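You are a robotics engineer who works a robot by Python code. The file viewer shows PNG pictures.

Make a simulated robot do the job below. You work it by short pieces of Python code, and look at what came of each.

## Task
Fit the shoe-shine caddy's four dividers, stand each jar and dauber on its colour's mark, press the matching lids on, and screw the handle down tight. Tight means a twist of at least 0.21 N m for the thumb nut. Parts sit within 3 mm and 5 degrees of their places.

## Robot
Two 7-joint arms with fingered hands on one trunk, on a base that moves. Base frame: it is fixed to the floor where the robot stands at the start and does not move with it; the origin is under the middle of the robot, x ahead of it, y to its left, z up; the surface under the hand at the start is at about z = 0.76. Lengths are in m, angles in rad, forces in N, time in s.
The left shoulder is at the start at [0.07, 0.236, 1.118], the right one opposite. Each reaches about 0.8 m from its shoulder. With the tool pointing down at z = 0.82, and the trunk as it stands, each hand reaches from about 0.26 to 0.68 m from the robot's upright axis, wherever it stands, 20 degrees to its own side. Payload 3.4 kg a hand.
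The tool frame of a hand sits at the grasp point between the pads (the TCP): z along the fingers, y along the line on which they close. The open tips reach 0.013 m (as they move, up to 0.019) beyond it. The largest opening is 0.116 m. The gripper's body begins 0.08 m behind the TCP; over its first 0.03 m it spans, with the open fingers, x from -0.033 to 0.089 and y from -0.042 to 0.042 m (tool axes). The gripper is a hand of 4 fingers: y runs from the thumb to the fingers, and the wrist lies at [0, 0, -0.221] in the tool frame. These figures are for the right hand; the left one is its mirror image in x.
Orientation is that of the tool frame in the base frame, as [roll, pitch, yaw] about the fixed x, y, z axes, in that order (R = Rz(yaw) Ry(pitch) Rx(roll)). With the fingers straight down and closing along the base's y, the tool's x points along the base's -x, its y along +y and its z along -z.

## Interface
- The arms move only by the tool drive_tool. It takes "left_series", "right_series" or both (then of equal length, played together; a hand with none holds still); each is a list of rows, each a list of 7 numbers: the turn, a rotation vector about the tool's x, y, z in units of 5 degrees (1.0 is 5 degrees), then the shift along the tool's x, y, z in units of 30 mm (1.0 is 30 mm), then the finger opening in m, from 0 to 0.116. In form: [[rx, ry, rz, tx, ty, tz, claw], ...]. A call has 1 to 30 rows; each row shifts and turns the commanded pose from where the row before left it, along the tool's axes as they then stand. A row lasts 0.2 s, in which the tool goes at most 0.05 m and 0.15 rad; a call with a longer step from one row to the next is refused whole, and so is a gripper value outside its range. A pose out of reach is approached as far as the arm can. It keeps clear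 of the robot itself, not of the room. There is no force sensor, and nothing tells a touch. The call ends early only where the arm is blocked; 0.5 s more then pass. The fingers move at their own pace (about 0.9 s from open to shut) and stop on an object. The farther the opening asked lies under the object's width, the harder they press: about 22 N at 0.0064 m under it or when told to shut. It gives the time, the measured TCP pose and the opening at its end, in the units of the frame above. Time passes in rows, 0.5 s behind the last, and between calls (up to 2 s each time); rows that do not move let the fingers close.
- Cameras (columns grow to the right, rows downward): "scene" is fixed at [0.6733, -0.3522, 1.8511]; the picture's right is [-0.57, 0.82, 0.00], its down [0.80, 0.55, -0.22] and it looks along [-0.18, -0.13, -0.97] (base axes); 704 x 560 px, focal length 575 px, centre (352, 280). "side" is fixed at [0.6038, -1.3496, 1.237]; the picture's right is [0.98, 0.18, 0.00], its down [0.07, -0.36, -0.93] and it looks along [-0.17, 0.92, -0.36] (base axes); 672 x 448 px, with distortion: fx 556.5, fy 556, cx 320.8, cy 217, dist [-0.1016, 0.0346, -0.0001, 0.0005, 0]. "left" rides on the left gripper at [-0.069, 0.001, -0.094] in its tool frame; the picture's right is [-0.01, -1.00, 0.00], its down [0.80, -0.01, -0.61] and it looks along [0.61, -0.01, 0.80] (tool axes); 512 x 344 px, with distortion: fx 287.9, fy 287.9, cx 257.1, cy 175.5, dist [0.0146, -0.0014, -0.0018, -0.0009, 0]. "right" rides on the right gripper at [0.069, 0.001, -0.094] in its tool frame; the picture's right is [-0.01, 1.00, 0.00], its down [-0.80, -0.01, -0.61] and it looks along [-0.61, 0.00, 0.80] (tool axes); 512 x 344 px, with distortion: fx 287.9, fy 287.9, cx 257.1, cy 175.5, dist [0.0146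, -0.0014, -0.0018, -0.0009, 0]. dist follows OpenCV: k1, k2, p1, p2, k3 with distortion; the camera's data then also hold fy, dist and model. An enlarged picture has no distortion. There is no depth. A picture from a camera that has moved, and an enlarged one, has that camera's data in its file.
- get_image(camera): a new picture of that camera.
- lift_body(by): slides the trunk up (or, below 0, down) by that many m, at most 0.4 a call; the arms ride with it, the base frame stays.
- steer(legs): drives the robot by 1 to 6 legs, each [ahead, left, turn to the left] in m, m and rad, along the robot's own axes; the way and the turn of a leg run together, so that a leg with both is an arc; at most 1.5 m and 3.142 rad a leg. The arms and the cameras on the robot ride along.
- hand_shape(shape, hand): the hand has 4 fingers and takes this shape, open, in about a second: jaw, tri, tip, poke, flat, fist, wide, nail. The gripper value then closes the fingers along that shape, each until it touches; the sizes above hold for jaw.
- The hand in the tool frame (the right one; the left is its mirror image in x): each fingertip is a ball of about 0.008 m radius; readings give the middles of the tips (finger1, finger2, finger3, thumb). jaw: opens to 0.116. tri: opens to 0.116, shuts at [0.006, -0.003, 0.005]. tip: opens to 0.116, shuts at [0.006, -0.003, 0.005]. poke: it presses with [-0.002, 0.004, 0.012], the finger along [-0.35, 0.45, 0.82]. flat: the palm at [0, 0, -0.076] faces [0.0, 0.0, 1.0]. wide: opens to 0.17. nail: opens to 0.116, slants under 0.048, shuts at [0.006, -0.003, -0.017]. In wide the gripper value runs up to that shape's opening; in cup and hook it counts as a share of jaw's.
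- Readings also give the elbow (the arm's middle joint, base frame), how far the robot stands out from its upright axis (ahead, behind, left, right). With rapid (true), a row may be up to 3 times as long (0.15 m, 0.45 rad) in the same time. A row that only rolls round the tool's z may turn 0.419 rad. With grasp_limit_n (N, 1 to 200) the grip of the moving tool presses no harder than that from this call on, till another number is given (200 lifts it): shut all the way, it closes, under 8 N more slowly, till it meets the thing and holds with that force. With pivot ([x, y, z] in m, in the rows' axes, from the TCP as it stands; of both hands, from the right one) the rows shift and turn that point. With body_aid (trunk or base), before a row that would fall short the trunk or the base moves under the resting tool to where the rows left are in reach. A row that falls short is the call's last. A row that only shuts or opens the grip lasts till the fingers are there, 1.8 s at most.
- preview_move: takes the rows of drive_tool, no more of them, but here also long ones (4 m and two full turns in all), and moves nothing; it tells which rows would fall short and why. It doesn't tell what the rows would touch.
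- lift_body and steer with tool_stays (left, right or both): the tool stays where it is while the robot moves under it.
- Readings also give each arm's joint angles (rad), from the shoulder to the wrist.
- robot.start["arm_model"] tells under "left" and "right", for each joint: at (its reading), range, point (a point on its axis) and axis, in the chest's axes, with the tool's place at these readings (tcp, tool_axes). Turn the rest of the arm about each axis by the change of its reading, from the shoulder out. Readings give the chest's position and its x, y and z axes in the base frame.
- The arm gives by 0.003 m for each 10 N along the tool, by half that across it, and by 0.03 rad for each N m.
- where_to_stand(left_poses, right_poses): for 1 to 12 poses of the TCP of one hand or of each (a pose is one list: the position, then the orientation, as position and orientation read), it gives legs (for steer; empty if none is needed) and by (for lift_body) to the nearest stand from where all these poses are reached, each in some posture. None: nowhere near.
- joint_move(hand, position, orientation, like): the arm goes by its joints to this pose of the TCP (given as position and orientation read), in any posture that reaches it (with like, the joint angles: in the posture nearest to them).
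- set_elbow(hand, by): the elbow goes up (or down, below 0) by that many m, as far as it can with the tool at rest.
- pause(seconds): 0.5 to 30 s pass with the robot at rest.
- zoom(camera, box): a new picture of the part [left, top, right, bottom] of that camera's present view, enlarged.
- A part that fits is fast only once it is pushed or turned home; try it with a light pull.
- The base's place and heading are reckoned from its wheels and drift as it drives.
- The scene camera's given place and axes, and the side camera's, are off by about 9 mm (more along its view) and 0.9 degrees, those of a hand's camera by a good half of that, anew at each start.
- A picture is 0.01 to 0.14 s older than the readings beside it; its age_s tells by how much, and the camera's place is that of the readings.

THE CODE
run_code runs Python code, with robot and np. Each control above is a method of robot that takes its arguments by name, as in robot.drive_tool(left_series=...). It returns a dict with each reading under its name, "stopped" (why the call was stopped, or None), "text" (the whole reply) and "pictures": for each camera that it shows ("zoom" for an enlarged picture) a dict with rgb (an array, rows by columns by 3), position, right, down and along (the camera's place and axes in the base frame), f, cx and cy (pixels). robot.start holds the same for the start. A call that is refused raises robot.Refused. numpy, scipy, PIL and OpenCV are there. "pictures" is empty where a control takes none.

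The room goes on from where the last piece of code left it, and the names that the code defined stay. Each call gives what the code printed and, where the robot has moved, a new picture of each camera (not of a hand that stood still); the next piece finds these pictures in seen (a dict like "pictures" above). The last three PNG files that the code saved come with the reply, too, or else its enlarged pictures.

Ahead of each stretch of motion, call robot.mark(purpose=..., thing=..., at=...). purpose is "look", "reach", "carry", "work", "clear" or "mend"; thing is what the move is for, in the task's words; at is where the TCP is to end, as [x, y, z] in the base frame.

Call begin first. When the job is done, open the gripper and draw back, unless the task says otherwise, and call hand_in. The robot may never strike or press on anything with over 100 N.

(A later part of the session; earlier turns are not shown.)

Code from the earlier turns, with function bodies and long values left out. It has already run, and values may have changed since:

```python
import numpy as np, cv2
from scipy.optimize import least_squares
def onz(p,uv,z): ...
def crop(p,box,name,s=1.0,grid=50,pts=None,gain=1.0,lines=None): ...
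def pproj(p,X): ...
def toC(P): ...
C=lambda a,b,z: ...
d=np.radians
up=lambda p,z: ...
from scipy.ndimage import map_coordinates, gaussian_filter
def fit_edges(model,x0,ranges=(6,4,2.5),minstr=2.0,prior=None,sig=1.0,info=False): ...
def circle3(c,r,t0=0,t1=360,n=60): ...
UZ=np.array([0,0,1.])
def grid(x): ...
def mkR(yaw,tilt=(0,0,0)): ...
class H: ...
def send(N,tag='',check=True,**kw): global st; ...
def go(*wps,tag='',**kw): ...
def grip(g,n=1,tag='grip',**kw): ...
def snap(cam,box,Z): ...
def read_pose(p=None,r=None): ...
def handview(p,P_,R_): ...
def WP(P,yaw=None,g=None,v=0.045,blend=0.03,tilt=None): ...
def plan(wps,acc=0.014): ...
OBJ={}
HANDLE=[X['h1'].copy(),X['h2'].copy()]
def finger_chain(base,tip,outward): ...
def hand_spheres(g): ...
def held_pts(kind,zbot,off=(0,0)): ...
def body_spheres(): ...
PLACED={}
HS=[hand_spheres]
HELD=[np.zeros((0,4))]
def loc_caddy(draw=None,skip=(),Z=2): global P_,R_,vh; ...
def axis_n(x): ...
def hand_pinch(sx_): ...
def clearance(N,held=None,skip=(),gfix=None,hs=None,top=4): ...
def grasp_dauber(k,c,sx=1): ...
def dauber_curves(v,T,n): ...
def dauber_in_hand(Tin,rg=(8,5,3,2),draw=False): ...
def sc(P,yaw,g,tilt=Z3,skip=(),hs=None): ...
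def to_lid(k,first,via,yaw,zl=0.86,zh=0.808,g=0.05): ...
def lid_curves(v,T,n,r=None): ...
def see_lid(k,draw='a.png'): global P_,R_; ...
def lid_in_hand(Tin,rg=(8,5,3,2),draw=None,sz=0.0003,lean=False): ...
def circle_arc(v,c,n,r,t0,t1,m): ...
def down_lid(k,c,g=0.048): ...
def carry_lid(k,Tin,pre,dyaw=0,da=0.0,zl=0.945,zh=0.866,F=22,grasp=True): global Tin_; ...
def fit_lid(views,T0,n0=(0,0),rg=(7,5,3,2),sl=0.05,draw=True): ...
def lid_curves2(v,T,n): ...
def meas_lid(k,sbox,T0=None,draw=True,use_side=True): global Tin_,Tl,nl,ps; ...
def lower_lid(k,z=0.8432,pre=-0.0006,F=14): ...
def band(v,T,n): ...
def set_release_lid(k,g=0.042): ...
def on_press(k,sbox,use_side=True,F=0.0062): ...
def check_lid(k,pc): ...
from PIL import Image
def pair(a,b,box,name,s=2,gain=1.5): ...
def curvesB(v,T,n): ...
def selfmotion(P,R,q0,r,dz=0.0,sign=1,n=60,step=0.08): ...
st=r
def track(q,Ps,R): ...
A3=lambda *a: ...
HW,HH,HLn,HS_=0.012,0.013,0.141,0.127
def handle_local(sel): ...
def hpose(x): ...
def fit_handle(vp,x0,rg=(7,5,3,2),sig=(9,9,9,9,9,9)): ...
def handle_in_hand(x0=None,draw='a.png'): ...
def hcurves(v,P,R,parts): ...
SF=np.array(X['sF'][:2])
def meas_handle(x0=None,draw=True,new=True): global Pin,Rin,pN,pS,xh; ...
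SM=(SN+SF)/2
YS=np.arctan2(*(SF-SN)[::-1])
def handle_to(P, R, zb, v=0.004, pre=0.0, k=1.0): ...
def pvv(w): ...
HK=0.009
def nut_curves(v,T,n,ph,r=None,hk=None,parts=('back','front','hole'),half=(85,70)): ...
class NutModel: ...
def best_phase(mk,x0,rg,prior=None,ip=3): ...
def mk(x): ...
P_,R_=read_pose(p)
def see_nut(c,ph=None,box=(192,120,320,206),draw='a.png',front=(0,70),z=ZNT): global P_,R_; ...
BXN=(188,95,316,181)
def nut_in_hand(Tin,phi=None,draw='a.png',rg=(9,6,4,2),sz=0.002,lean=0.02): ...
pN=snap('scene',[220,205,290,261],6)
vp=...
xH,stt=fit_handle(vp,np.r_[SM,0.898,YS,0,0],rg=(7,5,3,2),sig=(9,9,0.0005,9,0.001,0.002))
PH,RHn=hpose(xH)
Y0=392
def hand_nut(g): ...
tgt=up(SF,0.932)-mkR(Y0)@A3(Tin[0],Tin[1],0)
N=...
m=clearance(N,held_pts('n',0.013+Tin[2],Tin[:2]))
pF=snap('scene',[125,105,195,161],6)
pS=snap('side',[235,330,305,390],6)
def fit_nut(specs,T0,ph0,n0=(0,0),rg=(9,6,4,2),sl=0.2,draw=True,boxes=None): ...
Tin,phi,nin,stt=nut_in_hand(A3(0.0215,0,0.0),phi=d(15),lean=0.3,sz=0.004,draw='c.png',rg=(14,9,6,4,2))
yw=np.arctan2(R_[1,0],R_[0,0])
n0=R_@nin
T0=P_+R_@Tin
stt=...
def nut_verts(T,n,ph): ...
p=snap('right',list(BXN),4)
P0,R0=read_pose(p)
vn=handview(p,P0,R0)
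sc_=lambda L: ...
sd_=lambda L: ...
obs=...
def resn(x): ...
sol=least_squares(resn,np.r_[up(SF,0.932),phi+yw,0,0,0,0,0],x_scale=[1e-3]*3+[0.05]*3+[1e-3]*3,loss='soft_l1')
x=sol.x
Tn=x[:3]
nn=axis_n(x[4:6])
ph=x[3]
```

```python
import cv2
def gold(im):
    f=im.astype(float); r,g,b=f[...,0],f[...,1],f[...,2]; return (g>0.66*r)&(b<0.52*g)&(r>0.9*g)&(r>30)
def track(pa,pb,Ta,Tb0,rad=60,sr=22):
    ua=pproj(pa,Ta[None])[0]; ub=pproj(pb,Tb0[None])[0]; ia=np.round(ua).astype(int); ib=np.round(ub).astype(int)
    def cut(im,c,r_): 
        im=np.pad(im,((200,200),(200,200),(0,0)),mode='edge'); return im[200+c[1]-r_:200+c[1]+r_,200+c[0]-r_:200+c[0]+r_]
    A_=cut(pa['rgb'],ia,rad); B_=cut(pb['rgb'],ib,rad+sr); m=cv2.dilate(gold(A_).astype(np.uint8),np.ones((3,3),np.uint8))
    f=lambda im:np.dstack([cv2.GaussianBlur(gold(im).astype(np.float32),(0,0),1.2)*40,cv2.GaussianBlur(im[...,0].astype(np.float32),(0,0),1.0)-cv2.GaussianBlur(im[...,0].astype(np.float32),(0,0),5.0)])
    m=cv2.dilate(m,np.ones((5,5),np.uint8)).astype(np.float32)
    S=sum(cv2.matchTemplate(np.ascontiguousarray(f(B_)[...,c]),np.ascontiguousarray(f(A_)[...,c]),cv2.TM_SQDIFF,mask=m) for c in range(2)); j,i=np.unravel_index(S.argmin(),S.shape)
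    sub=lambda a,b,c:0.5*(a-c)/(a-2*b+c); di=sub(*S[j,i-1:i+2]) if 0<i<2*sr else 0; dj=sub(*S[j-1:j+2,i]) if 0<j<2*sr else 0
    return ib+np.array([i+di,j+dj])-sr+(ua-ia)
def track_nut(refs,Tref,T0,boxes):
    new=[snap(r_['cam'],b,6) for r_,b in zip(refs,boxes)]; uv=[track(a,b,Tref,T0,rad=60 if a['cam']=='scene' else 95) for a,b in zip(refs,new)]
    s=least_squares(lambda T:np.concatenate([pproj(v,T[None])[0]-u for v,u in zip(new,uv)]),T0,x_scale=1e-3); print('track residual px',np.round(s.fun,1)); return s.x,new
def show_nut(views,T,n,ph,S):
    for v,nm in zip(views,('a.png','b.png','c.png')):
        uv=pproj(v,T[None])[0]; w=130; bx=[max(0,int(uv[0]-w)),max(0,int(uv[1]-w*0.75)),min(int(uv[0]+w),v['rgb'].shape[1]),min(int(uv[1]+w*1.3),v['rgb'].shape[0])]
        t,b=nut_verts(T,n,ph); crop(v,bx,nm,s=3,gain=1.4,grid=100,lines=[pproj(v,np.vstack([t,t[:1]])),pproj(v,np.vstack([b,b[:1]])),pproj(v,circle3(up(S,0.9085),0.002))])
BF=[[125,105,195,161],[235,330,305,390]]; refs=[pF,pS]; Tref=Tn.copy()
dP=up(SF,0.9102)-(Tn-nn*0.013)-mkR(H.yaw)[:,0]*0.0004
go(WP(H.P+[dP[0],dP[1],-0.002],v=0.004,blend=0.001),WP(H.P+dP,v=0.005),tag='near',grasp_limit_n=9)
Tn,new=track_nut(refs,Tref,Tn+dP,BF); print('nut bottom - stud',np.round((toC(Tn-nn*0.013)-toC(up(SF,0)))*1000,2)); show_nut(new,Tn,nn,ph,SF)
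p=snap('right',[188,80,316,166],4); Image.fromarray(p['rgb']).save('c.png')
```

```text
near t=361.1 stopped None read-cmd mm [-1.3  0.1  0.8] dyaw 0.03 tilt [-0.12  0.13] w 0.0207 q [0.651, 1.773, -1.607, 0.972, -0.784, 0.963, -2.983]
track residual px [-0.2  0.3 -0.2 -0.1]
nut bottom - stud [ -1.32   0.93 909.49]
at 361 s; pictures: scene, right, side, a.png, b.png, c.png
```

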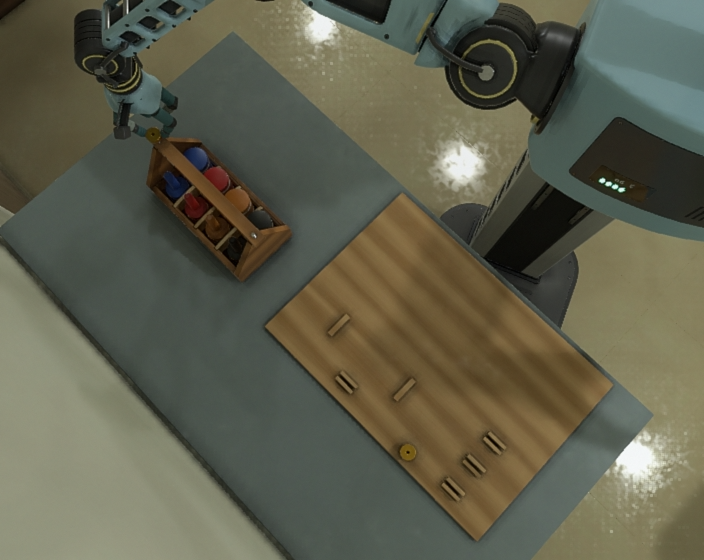

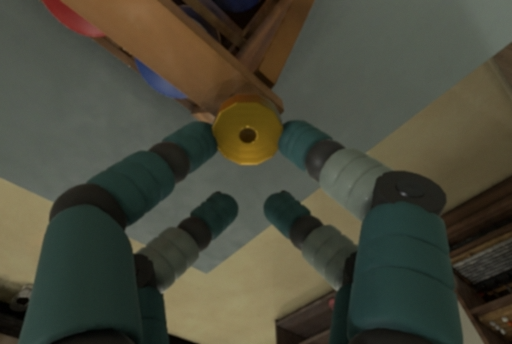

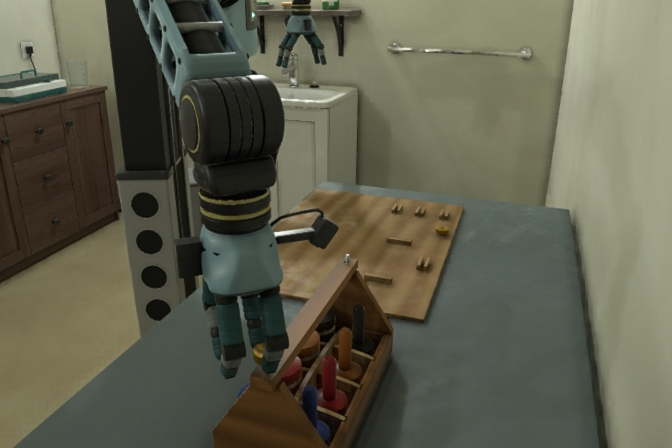

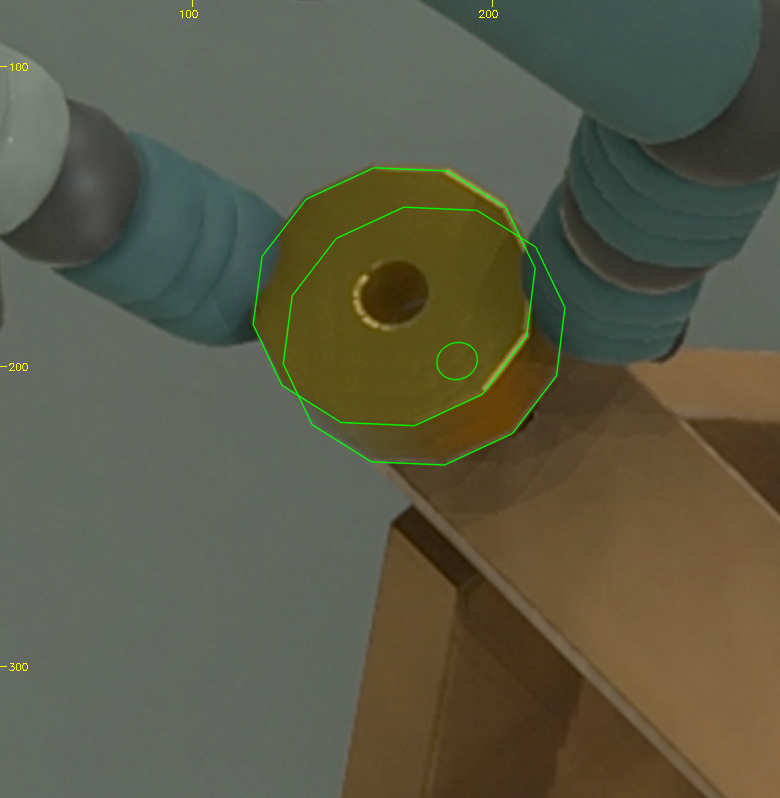

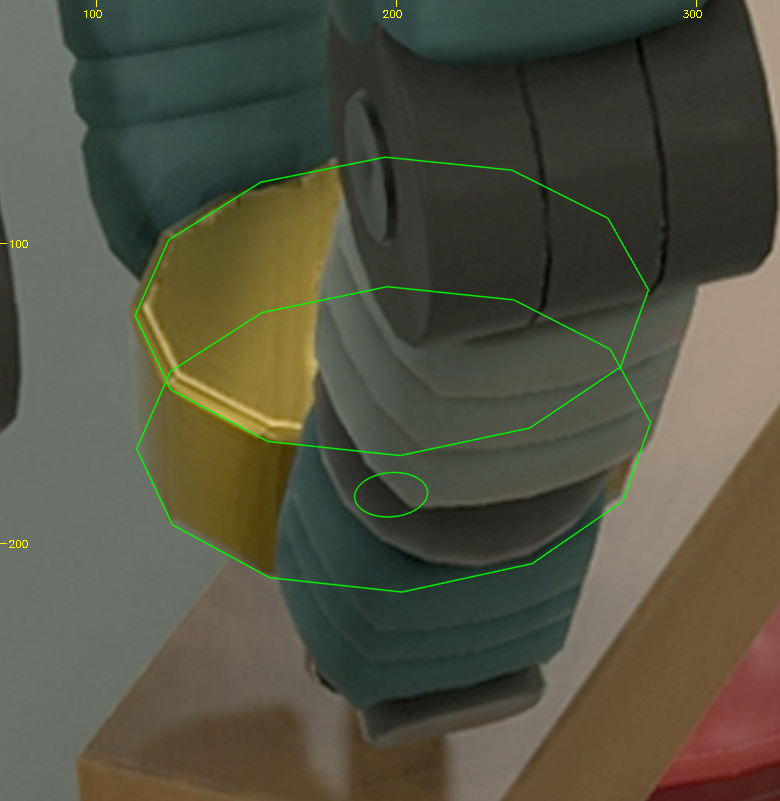

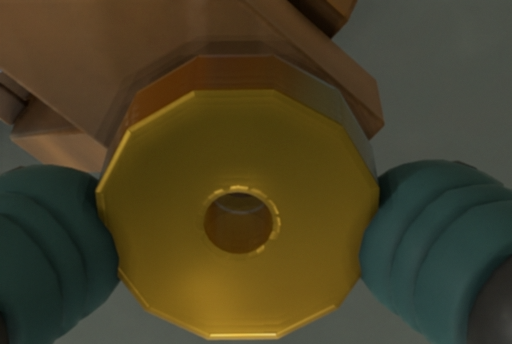

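```python
def pivot_wp(S_tool,dP,dyaw,**k):
    """move the tool so the held point S_tool shifts by dP while the hand turns by dyaw about it"""
    R0=mkR(H.yaw,H.tilt); R1=mkR(H.yaw+dyaw,H.tilt); return WP(H.P+R0@S_tool+dP-R1@S_tool,H.yaw+dyaw,**k)
SI=A3(0.0228,-0.0003,0.0)
dP=up(SF,0.9063)-(Tn-nn*0.013); dP[:2]*=0.85
go(pivot_wp(SI,A3(dP[0],dP[1],-0.0002),-1.0,v=0.002,blend=0),pivot_wp(SI,dP,-2.0,v=0.0015),tag='on')
Tn,new=track_nut(refs,Tref,Tn+dP,BF); print('nut bottom - stud',np.round((toC(Tn-nn*0.013)-toC(up(SF,0)))*1000,2)); show_nut(new,Tn,nn,ph-d(2),SF)
p=snap('right',[188,80,316,166],4); Image.fromarray(p['rgb']).save('c.png')
```

```text
on t=362.8 stopped None read-cmd mm [-2.3  0.9 -0.3] dyaw -0.03 tilt [-0.04  0.37] w 0.0207 q [0.644, 1.772, -1.613, 0.977, -0.775, 0.955, -2.95]
track residual px [ 0.4 -0.7  0.4  0.1]
nut bottom - stud [ -0.51  -0.61 906.33]
at 363 s; pictures: scene, right, side, a.png, b.png, c.png
```

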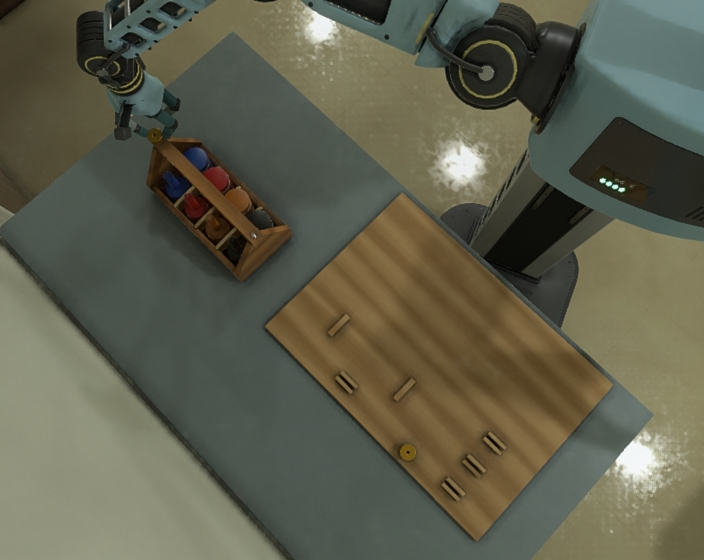

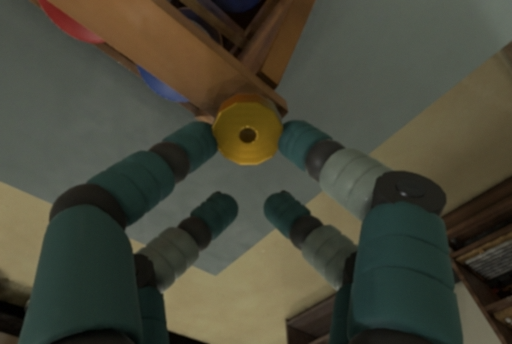

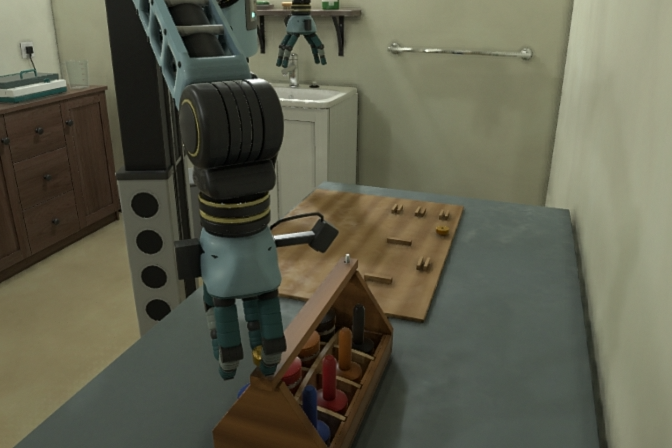

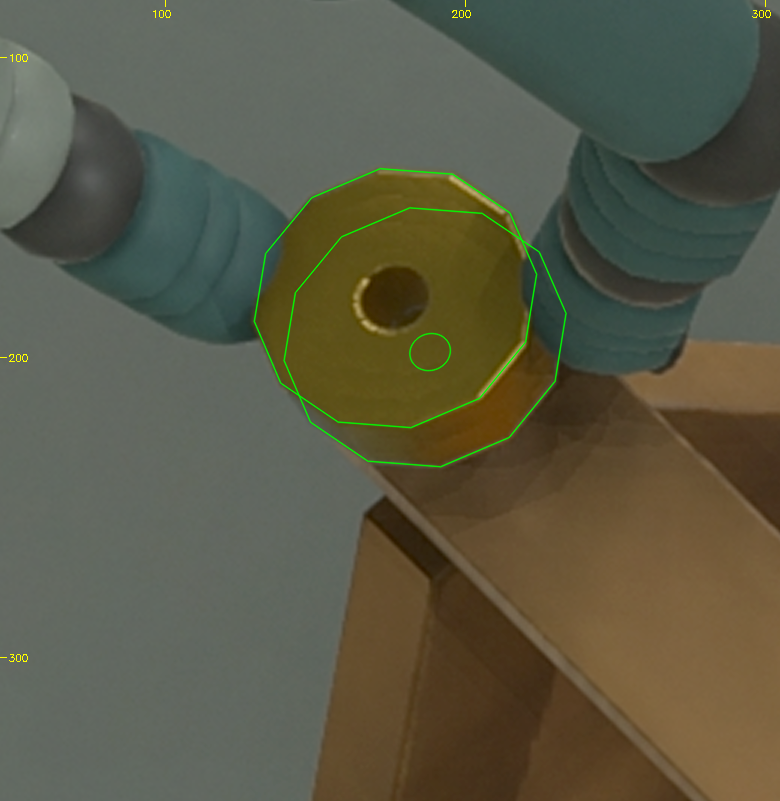

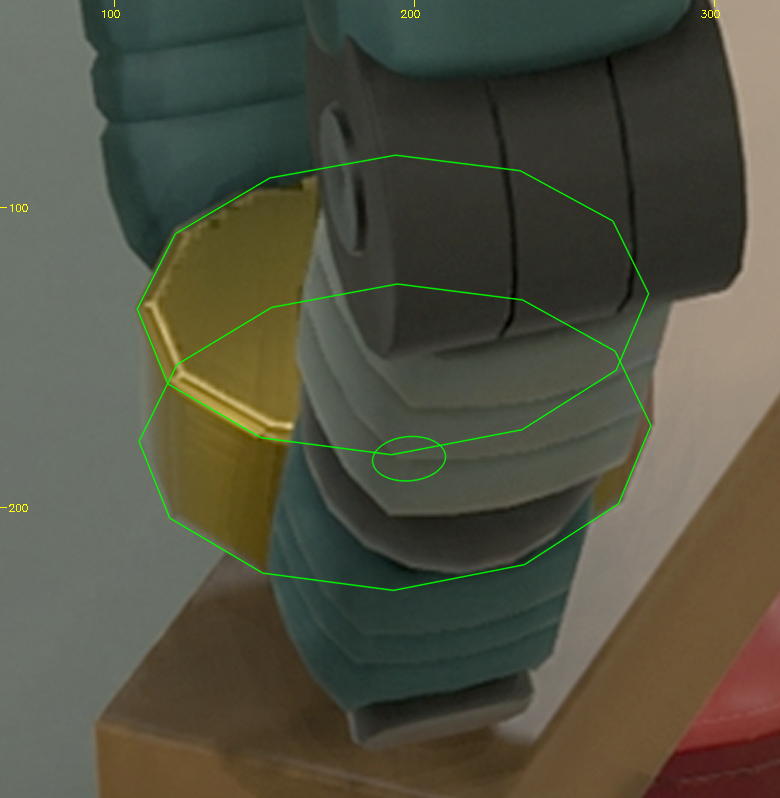

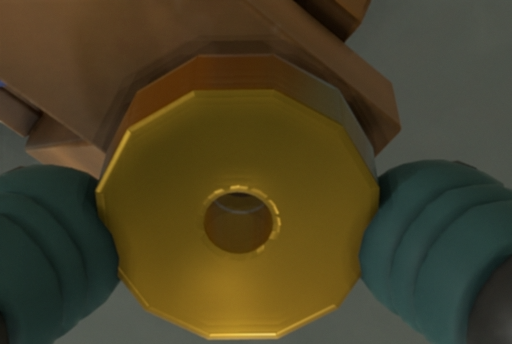

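```python
def nut_step(dz,dyaw=-1.0,trim=0.7,S=None,B=None,tag='on'):
    global Tn,ph,new
    S=SF if S is None else S
    dP=np.r_[(S-(Tn-nn*0.013)[:2])*trim,dz]; go(pivot_wp(SI,dP,dyaw,v=0.002),tag=tag); ph+=d(dyaw)
    Tn,new=track_nut(refs,Tref,Tn+dP,B or BF); print('nut bottom - stud',np.round((toC(Tn-nn*0.013)-toC(up(S,0)))*1000,2)); show_nut(new,Tn,nn,ph,S)
    p=snap('right',[188,80,316,166],4); Image.fromarray(p['rgb']).save('c.png')
ph-=d(2); nut_step(-0.0035)
```

```text
on t=363.7 stopped None read-cmd mm [-2.7  1.1  0.1] dyaw -0.18 tilt [-0.32  0.28] w 0.0207 q [0.639, 1.77, -1.614, 0.986, -0.777, 0.939, -2.923]
track residual px [ 0.5 -0.9  0.6  0.2]
nut bottom - stud [ -0.22   0.   903.52]
at 364 s; pictures: scene, side, a.png, b.png, c.png
```

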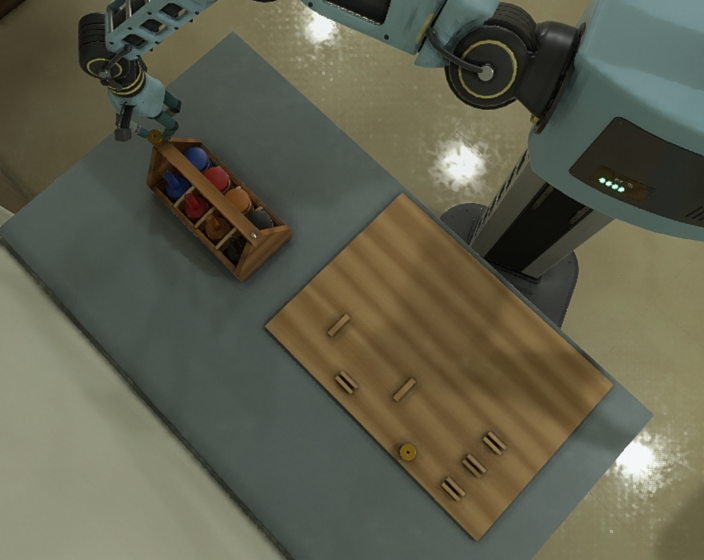

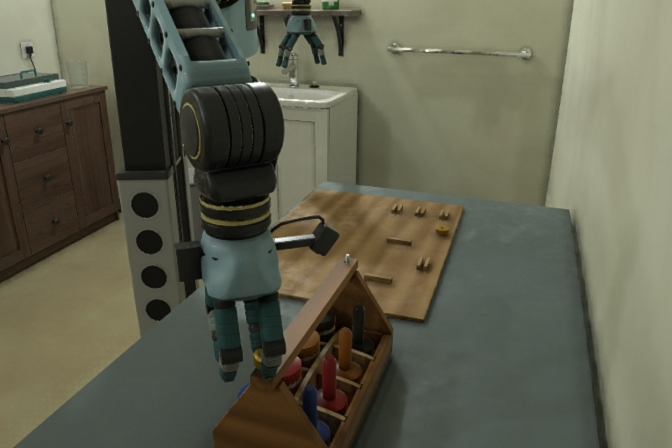

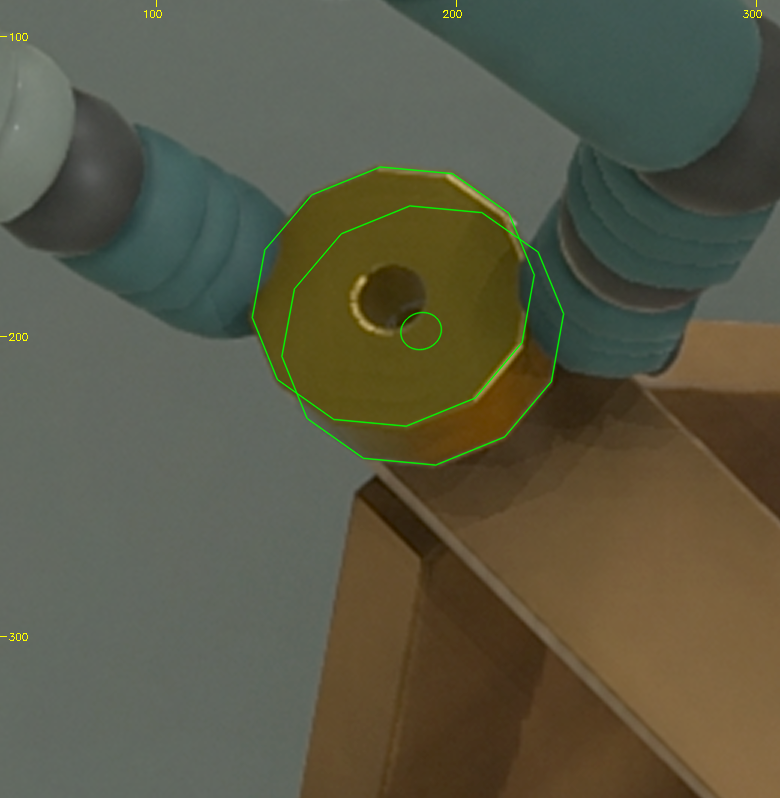

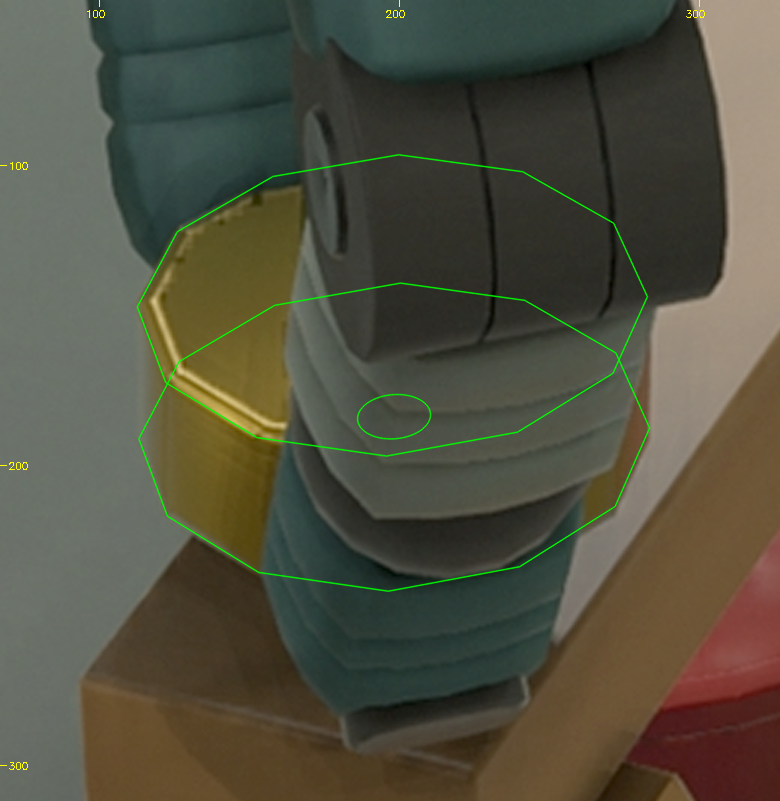

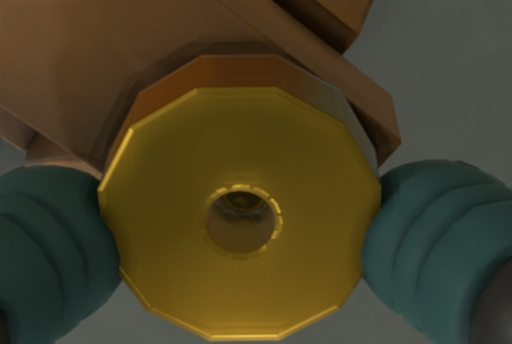

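```python
def turn_rows(dyaw,dz=0.0,S0=None,S1=None,step=8.0,g=None,dxy=(0,0),ramp=True):
    S0=SI if S0 is None else S0; S1=S0 if S1 is None else S1; n=int(np.ceil(abs(dyaw)/step))+(1 if ramp else 0)
    w=np.ones(n); 
    if ramp and n>2: w[0]=w[-1]=0.5
    s=np.cumsum(w)/w.sum(); c=H.P+mkR(H.yaw,H.tilt)@S0
    return np.array([np.r_[c+np.r_[dxy,dz]*u-mkR(H.yaw+dyaw*u,H.tilt)@(S0+(S1-S0)*u),H.yaw+dyaw*u,H.tilt,H.g if g is None else g] for u in s])
robot.mark(purpose='work',thing='thumb nut',at=[float(SF[0]),float(SF[1]),0.912])
z0=st['right_position'][2]; N=turn_rows(287-H.yaw,dz=-0.0018); ph+=d(287-H.yaw)
send(N,'turn',grasp_limit_n=12); print(st['right_fingertips'],'dz read',round((st['right_position'][2]-z0)*1000,1))
pF=snap('scene',BF[0],6); pS=snap('side',BF[1],6); show_nut([pF,pS],up(SF,Tn[2]),UZ,ph,SF)
p=snap('right',[188,80,316,166],4); Image.fromarray(p['rgb']).save('c.png')
```

```text
turn t=367.0 stopped None read-cmd mm [-0.7 -0.5 -1.5] dyaw -0.22 tilt [-0.47 -0.04] w 0.0206 q [0.417, 1.836, -1.429, 1.178, -0.784, 0.841, -1.028]
[[0.019, 0.0186, 0.006], [-0.0195, 0.0133, 0.0023], [-0.0197, -0.0138, 0.0033], [0.0184, -0.0182, 0.0049]] dz read -3.4
at 367 s; pictures: scene, right, side, a.png, b.png, c.png
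```

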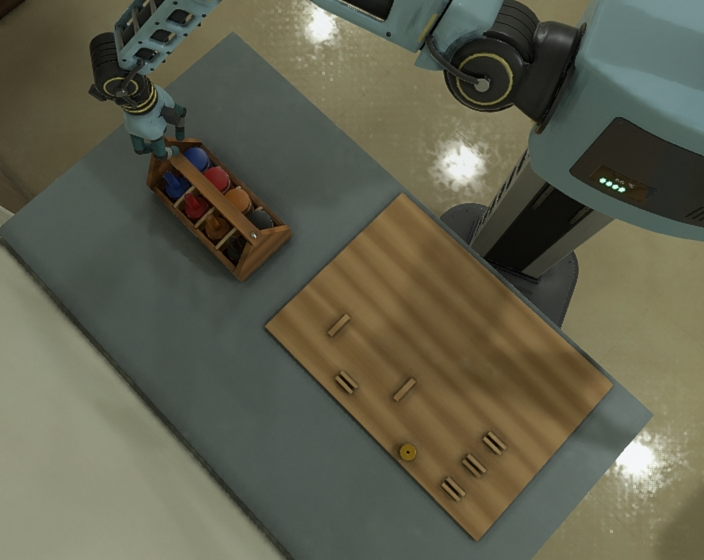

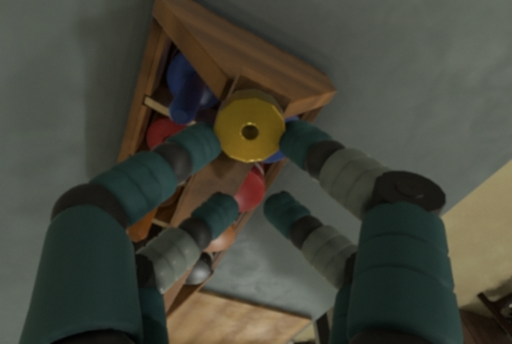

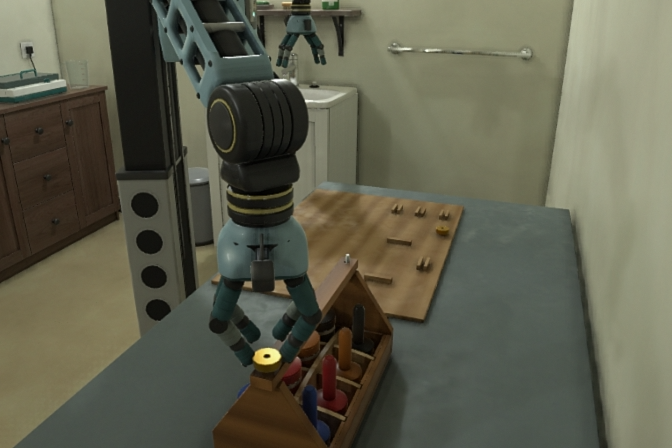

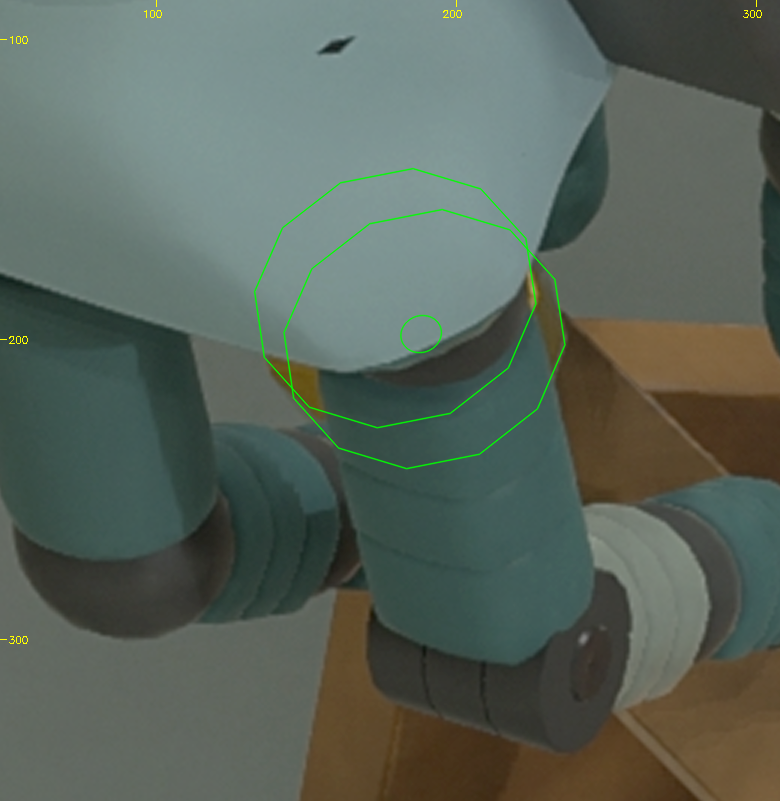

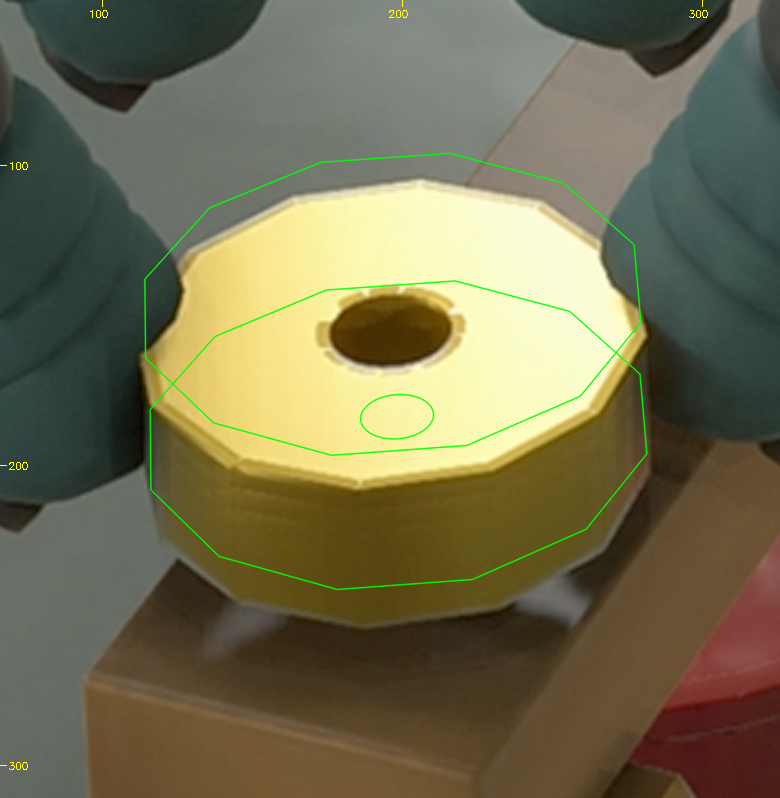

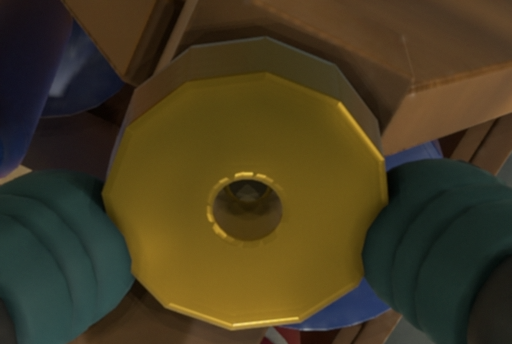

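```python
def side_nut(S,box,z0,draw='a.png',back=(110,180),front=(0,60),free=False):
    v=snap('side',box,6); T0=up(S,z0)
    def mk(x):
        m=NutModel(v,T0,UZ,x[3],back=back,front=front); return lambda x:m(x[:3],axis_n(x[4:]),x[3])
    pr=lambda x:np.r_[(x[:2]-S)/(0.0003 if not free else 0.002),x[4:]/(0.002 if not free else 0.1)]
    x,stt=best_phase(mk,np.r_[T0,0,0,0],(12,8,4,2),pr)
    print('side: nut bottom z %.1f'%((x[2]-0.013)*1000),'xy off',np.round((x[:2]-S)*1000,2),'phase %.1f'%(np.degrees(x[3])%30),'lean',np.round(np.degrees(x[4:]),1),stt)
    if draw:
        uv=pproj(v,x[None,:3])[0]; crop(v,[max(0,int(uv[0]-130)),max(0,int(uv[1]-90)),int(uv[0]+130),int(uv[1]+170)],draw,s=3,gain=1.3,grid=100,lines=[pproj(v,q) for _,q in mk(x)(x)])
    return x,stt
xs,stt=side_nut(SF,BF[1],0.9143,free=True); xs,stt=side_nut(SF,BF[1],0.9143)
BXN=(188,80,316,166); Tin,phi,nin,stt=nut_in_hand(A3(0.0243,0.0005,0.0),draw='b.png',lean=0.01)
loc_caddy(draw='c.png'); print(toC(P_+R_@Tin),toC(up(SF,0)))
```

```text
side: nut bottom z 907.1 xy off [ 2.17 -7.66] phase 8.3 lean [ 0.2 -0.4] (88, 92, 0.13)
side: nut bottom z 907.4 xy off [ 2.22 -8.  ] phase 8.3 lean [-0.  -0.3] (92, 99, 0.16)
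nut top in tool mm [24.5  0.8  0.8] phase in tool 21.0 lean in tool [2.2 1.6] (74, 92, 0.19)
locate (203, 204, 0.42) vs read mm [-1.4  0.2  0.7] | true-cmd mm [-2.1  0.2  0.5] dyaw -0.18 tilt [-0.38 -0.08]
[-0.1278  0.0003  0.9162] [-0.1264 -0.0001  0.    ]
at 367 s; pictures: a.png, b.png, c.png
```

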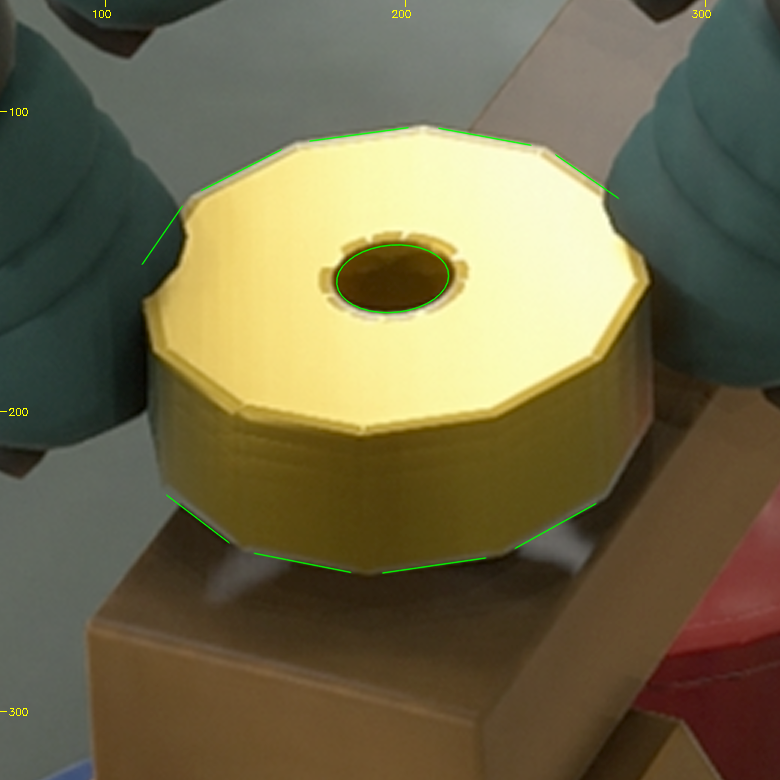

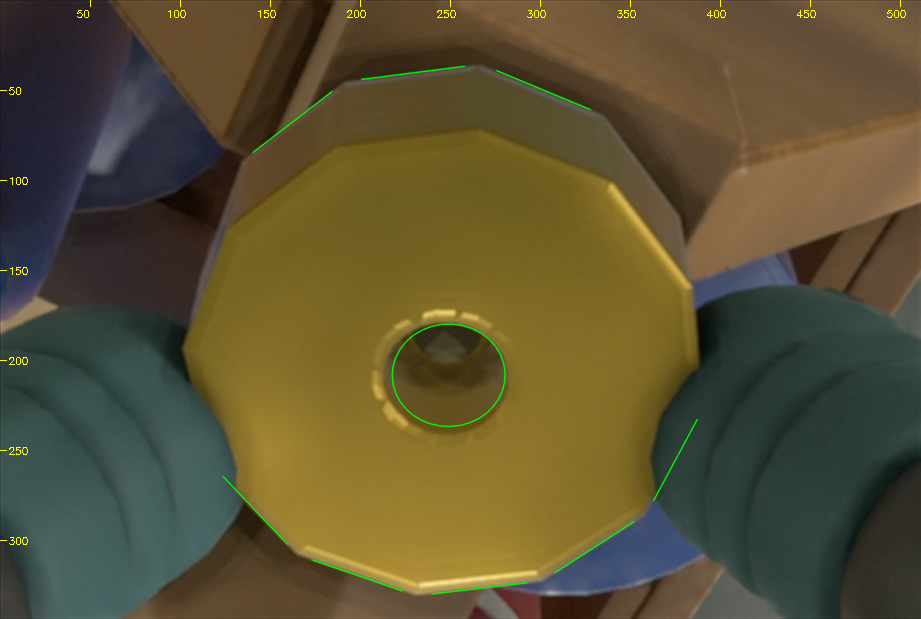

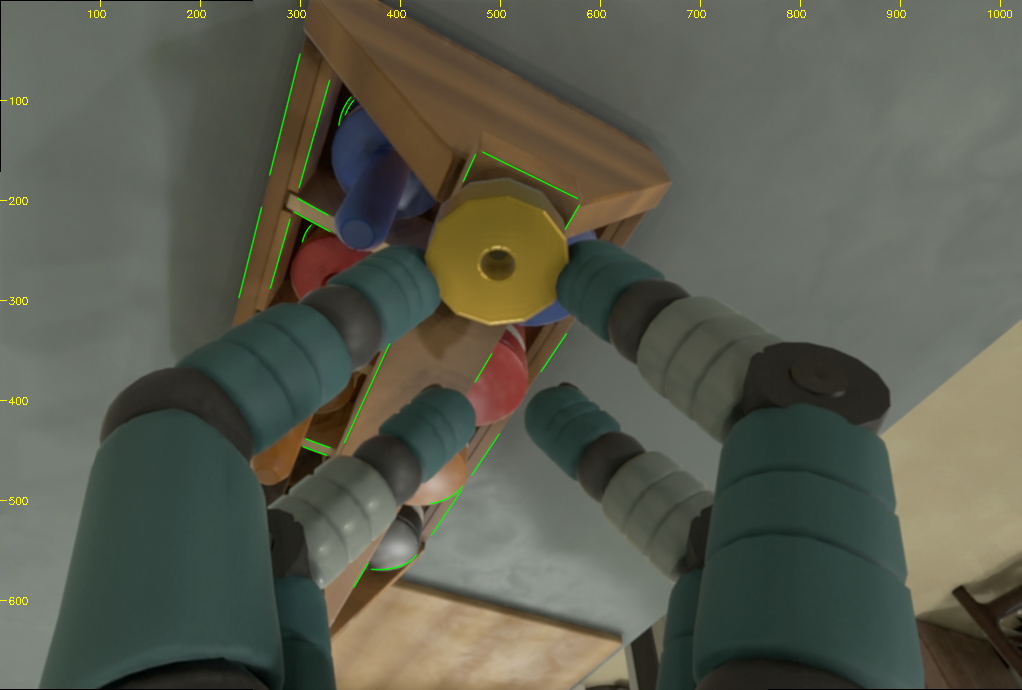

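```python
RN=0.0142
def side_nut(S,box,z0,draw='a.png',back=(110,180),front=(0,60),hole=True):
    v=snap('side',box,6); T0=up(S,z0)
    def mk(x):
        m=NutModel(v,T0,UZ,x[1],back=back,front=front,hole=hole); e=np.cross(UZ,np.array(v['position'])-T0); e/=np.linalg.norm(e); return lambda x:m(up(S,x[0])+e*x[2],UZ,x[1])
    x,stt=best_phase(mk,np.r_[z0,0,0],(12,8,4,2),None,ip=1)
    print('side: nut bottom z %.2f'%((x[0]-0.013)*1000),'across %.2f'%(x[2]*1000),'phase %.1f'%(np.degrees(x[1])%30),stt)
    if draw:
        uv=pproj(v,up(S,x[0])[None])[0]; crop(v,[max(0,int(uv[0]-130)),max(0,int(uv[1]-90)),int(uv[0]+130),int(uv[1]+170)],draw,s=3,gain=1.3,grid=100,lines=[pproj(v,q) for _,q in mk(x)(x)])
    return x,stt
side_nut(SF,BF[1],0.9145,draw=None)
grip(0.038,tag='open'); HS[0]=hand_spheres
xs,stt=side_nut(SF,BF[1],0.9145,draw='b.png')
```

```text
side: nut bottom z 901.52 across -0.06 phase 8.3 (93, 99, 0.63)
open t=368.3 stopped None read-cmd mm [-0.3 -0.2 -1.2] dyaw -0.05 tilt [-0.25  0.02] w 0.0386 q [0.417, 1.838, -1.428, 1.182, -0.785, 0.841, -1.028]
side: nut bottom z 901.56 across -0.16 phase 7.8 (99, 99, 0.35)
at 368 s; pictures: scene, right, side, b.png
```

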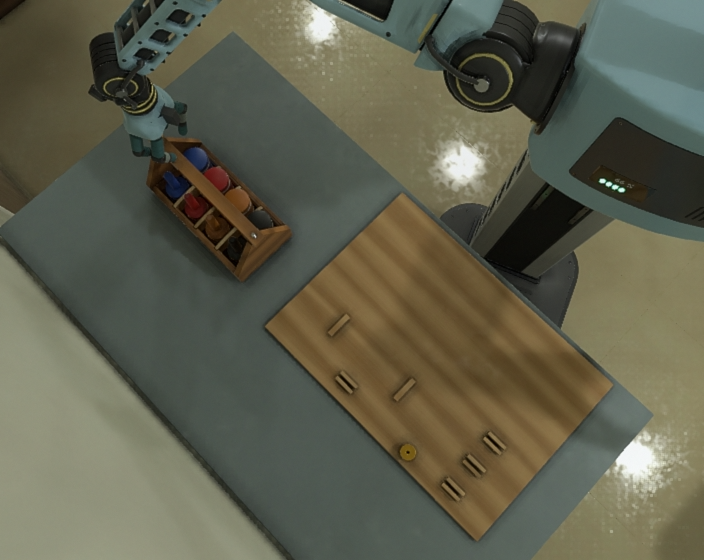

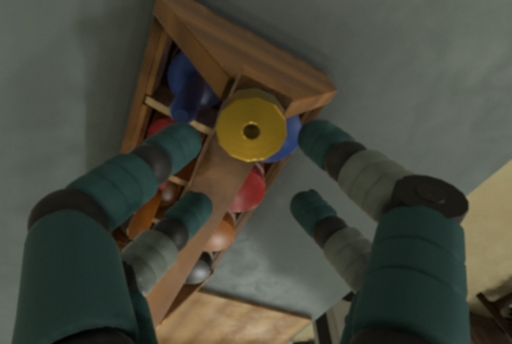

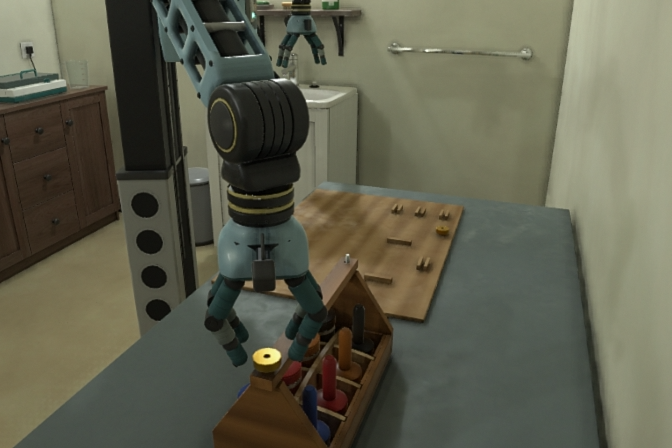

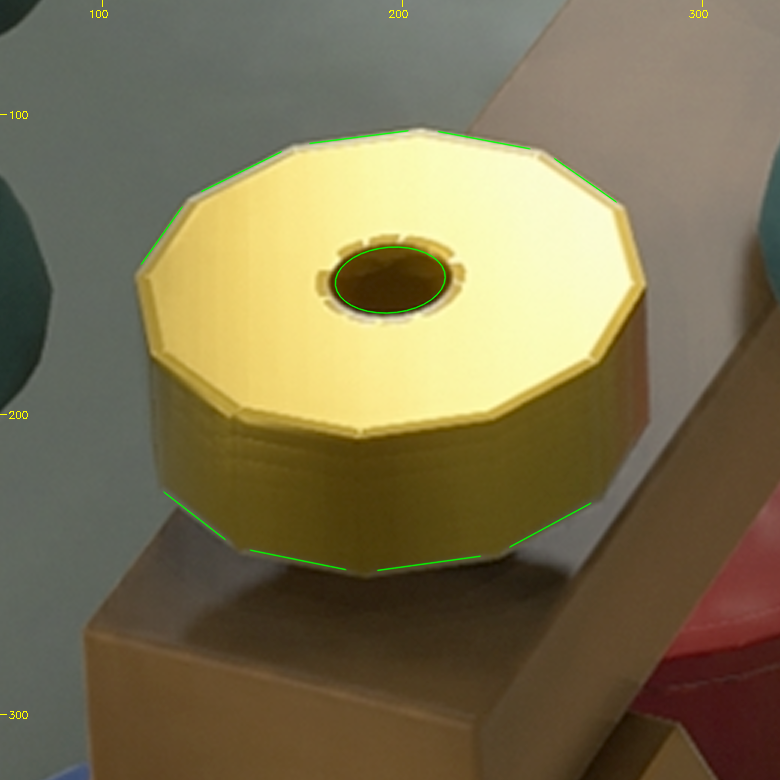

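```python
S19=A3(0.019,0,0)
N=turn_rows(382.8-H.yaw,dz=-0.003,S0=SI,S1=S19,step=15); OBJ['nF']=up(SF,0.9015); clearance(N); SI=S19.copy()
send(N,'wind back',rapid=True)
BXN=(188,92,316,178); Tin,phi,nin,stt=nut_in_hand(A3(0.019,0,0.001),draw='a.png',lean=0.002,sz=0.003)
```

```text
clearance mm: hand-handle 2.1 (z 0.913), hand-nF 2.6 (z 0.916), hand-stud 13.5 (z 0.916), hand-gable 18.5 (z 0.916)
wind back t=370.4 stopped None read-cmd mm [-0.7  1.1  0.8] dyaw -0.05 tilt [0.08 0.04] w 0.0386 q [0.623, 1.766, -1.604, 0.997, -0.768, 0.929, -2.81]
nut top in tool mm [16.2 -0.5  4.7] phase in tool 12.3 lean in tool [0. 0.] (29, 92, 0.48)
at 370 s; pictures: scene, right, side, a.png
```

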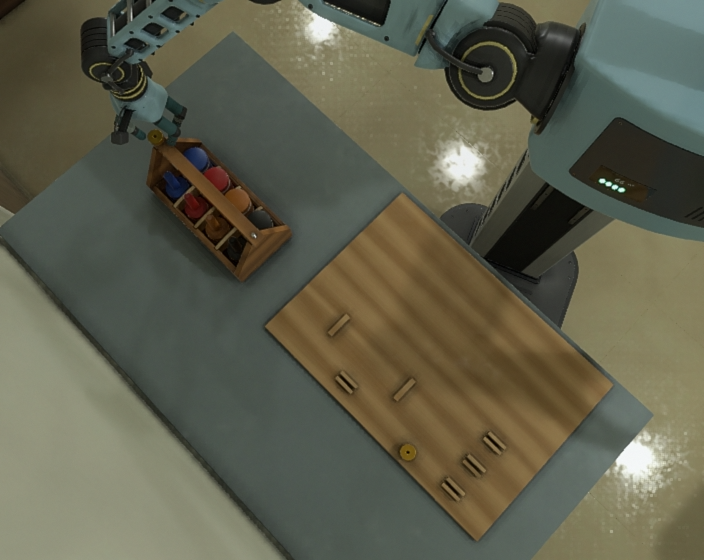

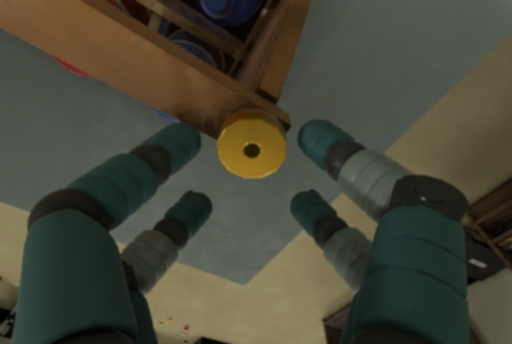

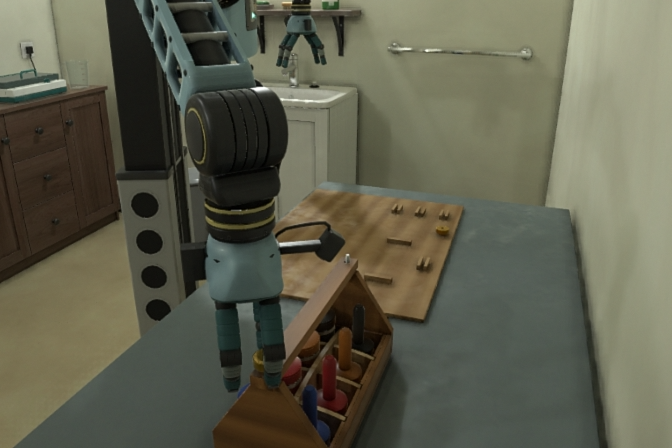

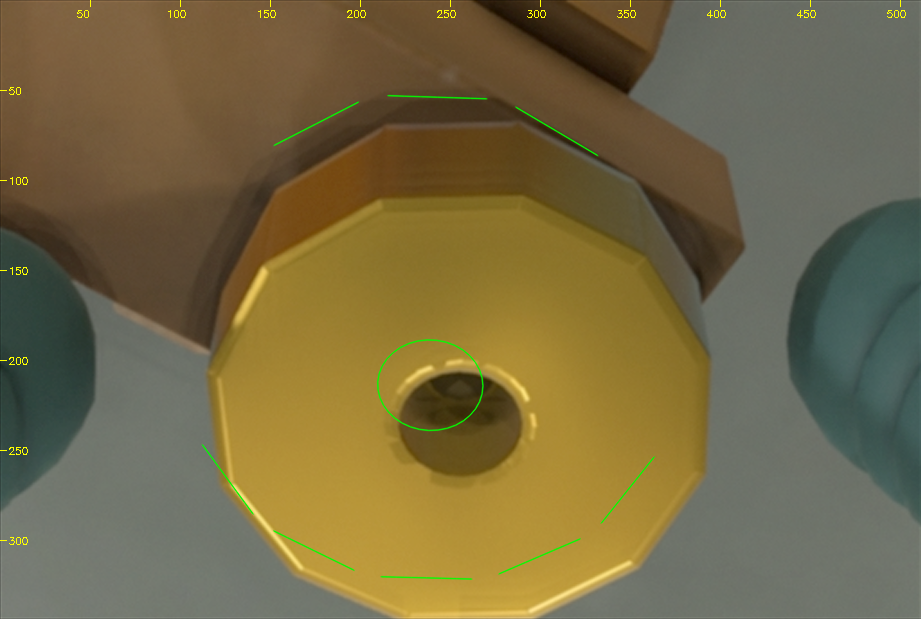

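```python
from scipy import ndimage as ndi
def nut_in_hand(Tin,phi=None,draw='a.png',rg=(9,6,4,2),back=(110,180),front=(0,50),fixz=False):
    p=snap('right',list(BXN),4); P0,R0=read_pose(p); v=handview(p,P0,R0); T0=P0+R0@Tin; n0=UZ; yw=np.arctan2(R0[1,0],R0[0,0])
    # start from the dark hole
    im=gaussian_filter(v['rgb'][...,0].astype(float),2); u0=pproj(v,T0[None])[0]; yy,xx=np.mgrid[-45:46,-45:46]; rr=np.hypot(xx,yy*1.12); K=((rr>36)&(rr<45))/((rr>36)&(rr<45)).sum()-(rr<27)/(rr<27).sum()
    sc=cv2.filter2D(im,-1,K); Y,Xx=np.mgrid[:im.shape[0],:im.shape[1]]; sc[np.hypot(Xx-u0[0],Y-u0[1])>60]=-1e9; j,i=np.unravel_index(sc.argmax(),sc.shape); T0=onz(v,A3(i,j)*1.0,T0[2])
    def mk(x):
        m=NutModel(v,T0,n0,x[3],front=front,back=back); return lambda x:m(np.r_[x[:2],T0[2] if fixz else x[2]],UZ,x[3])
    x0=np.r_[T0,0 if phi is None else phi+yw]
    x,stt=best_phase(mk,x0,rg,None) if phi is None else fit_edges(mk(x0),x0,rg)
    if fixz: x[2]=T0[2]
    Tin=R0.T@(x[:3]-P0); print('nut top in tool mm',np.round(Tin*1000,1),'phase in tool %.1f world %.1f'%(np.degrees(x[3]-yw)%30,np.degrees(x[3])%30),'top z %.1f'%(x[2]*1000),stt)
    if draw: crop(v,[0,0,512,344],draw,s=1.8,gain=1.3,lines=[pproj(v,q) for _,q in mk(x)(x)])
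    return Tin,x[3]-yw,stt
BXN=(188,98,316,184); Tin,phi,stt=nut_in_hand(A3(0.018,0,0.0)); print(st['right_position'])
```

```text
nut top in tool mm [17.2  1.3 -0.9] phase in tool 15.6 world 8.3 top z 915.3 (62, 92, 0.25)
[0.4557, -0.9229, 0.9141]
at 370 s; pictures: a.png
```

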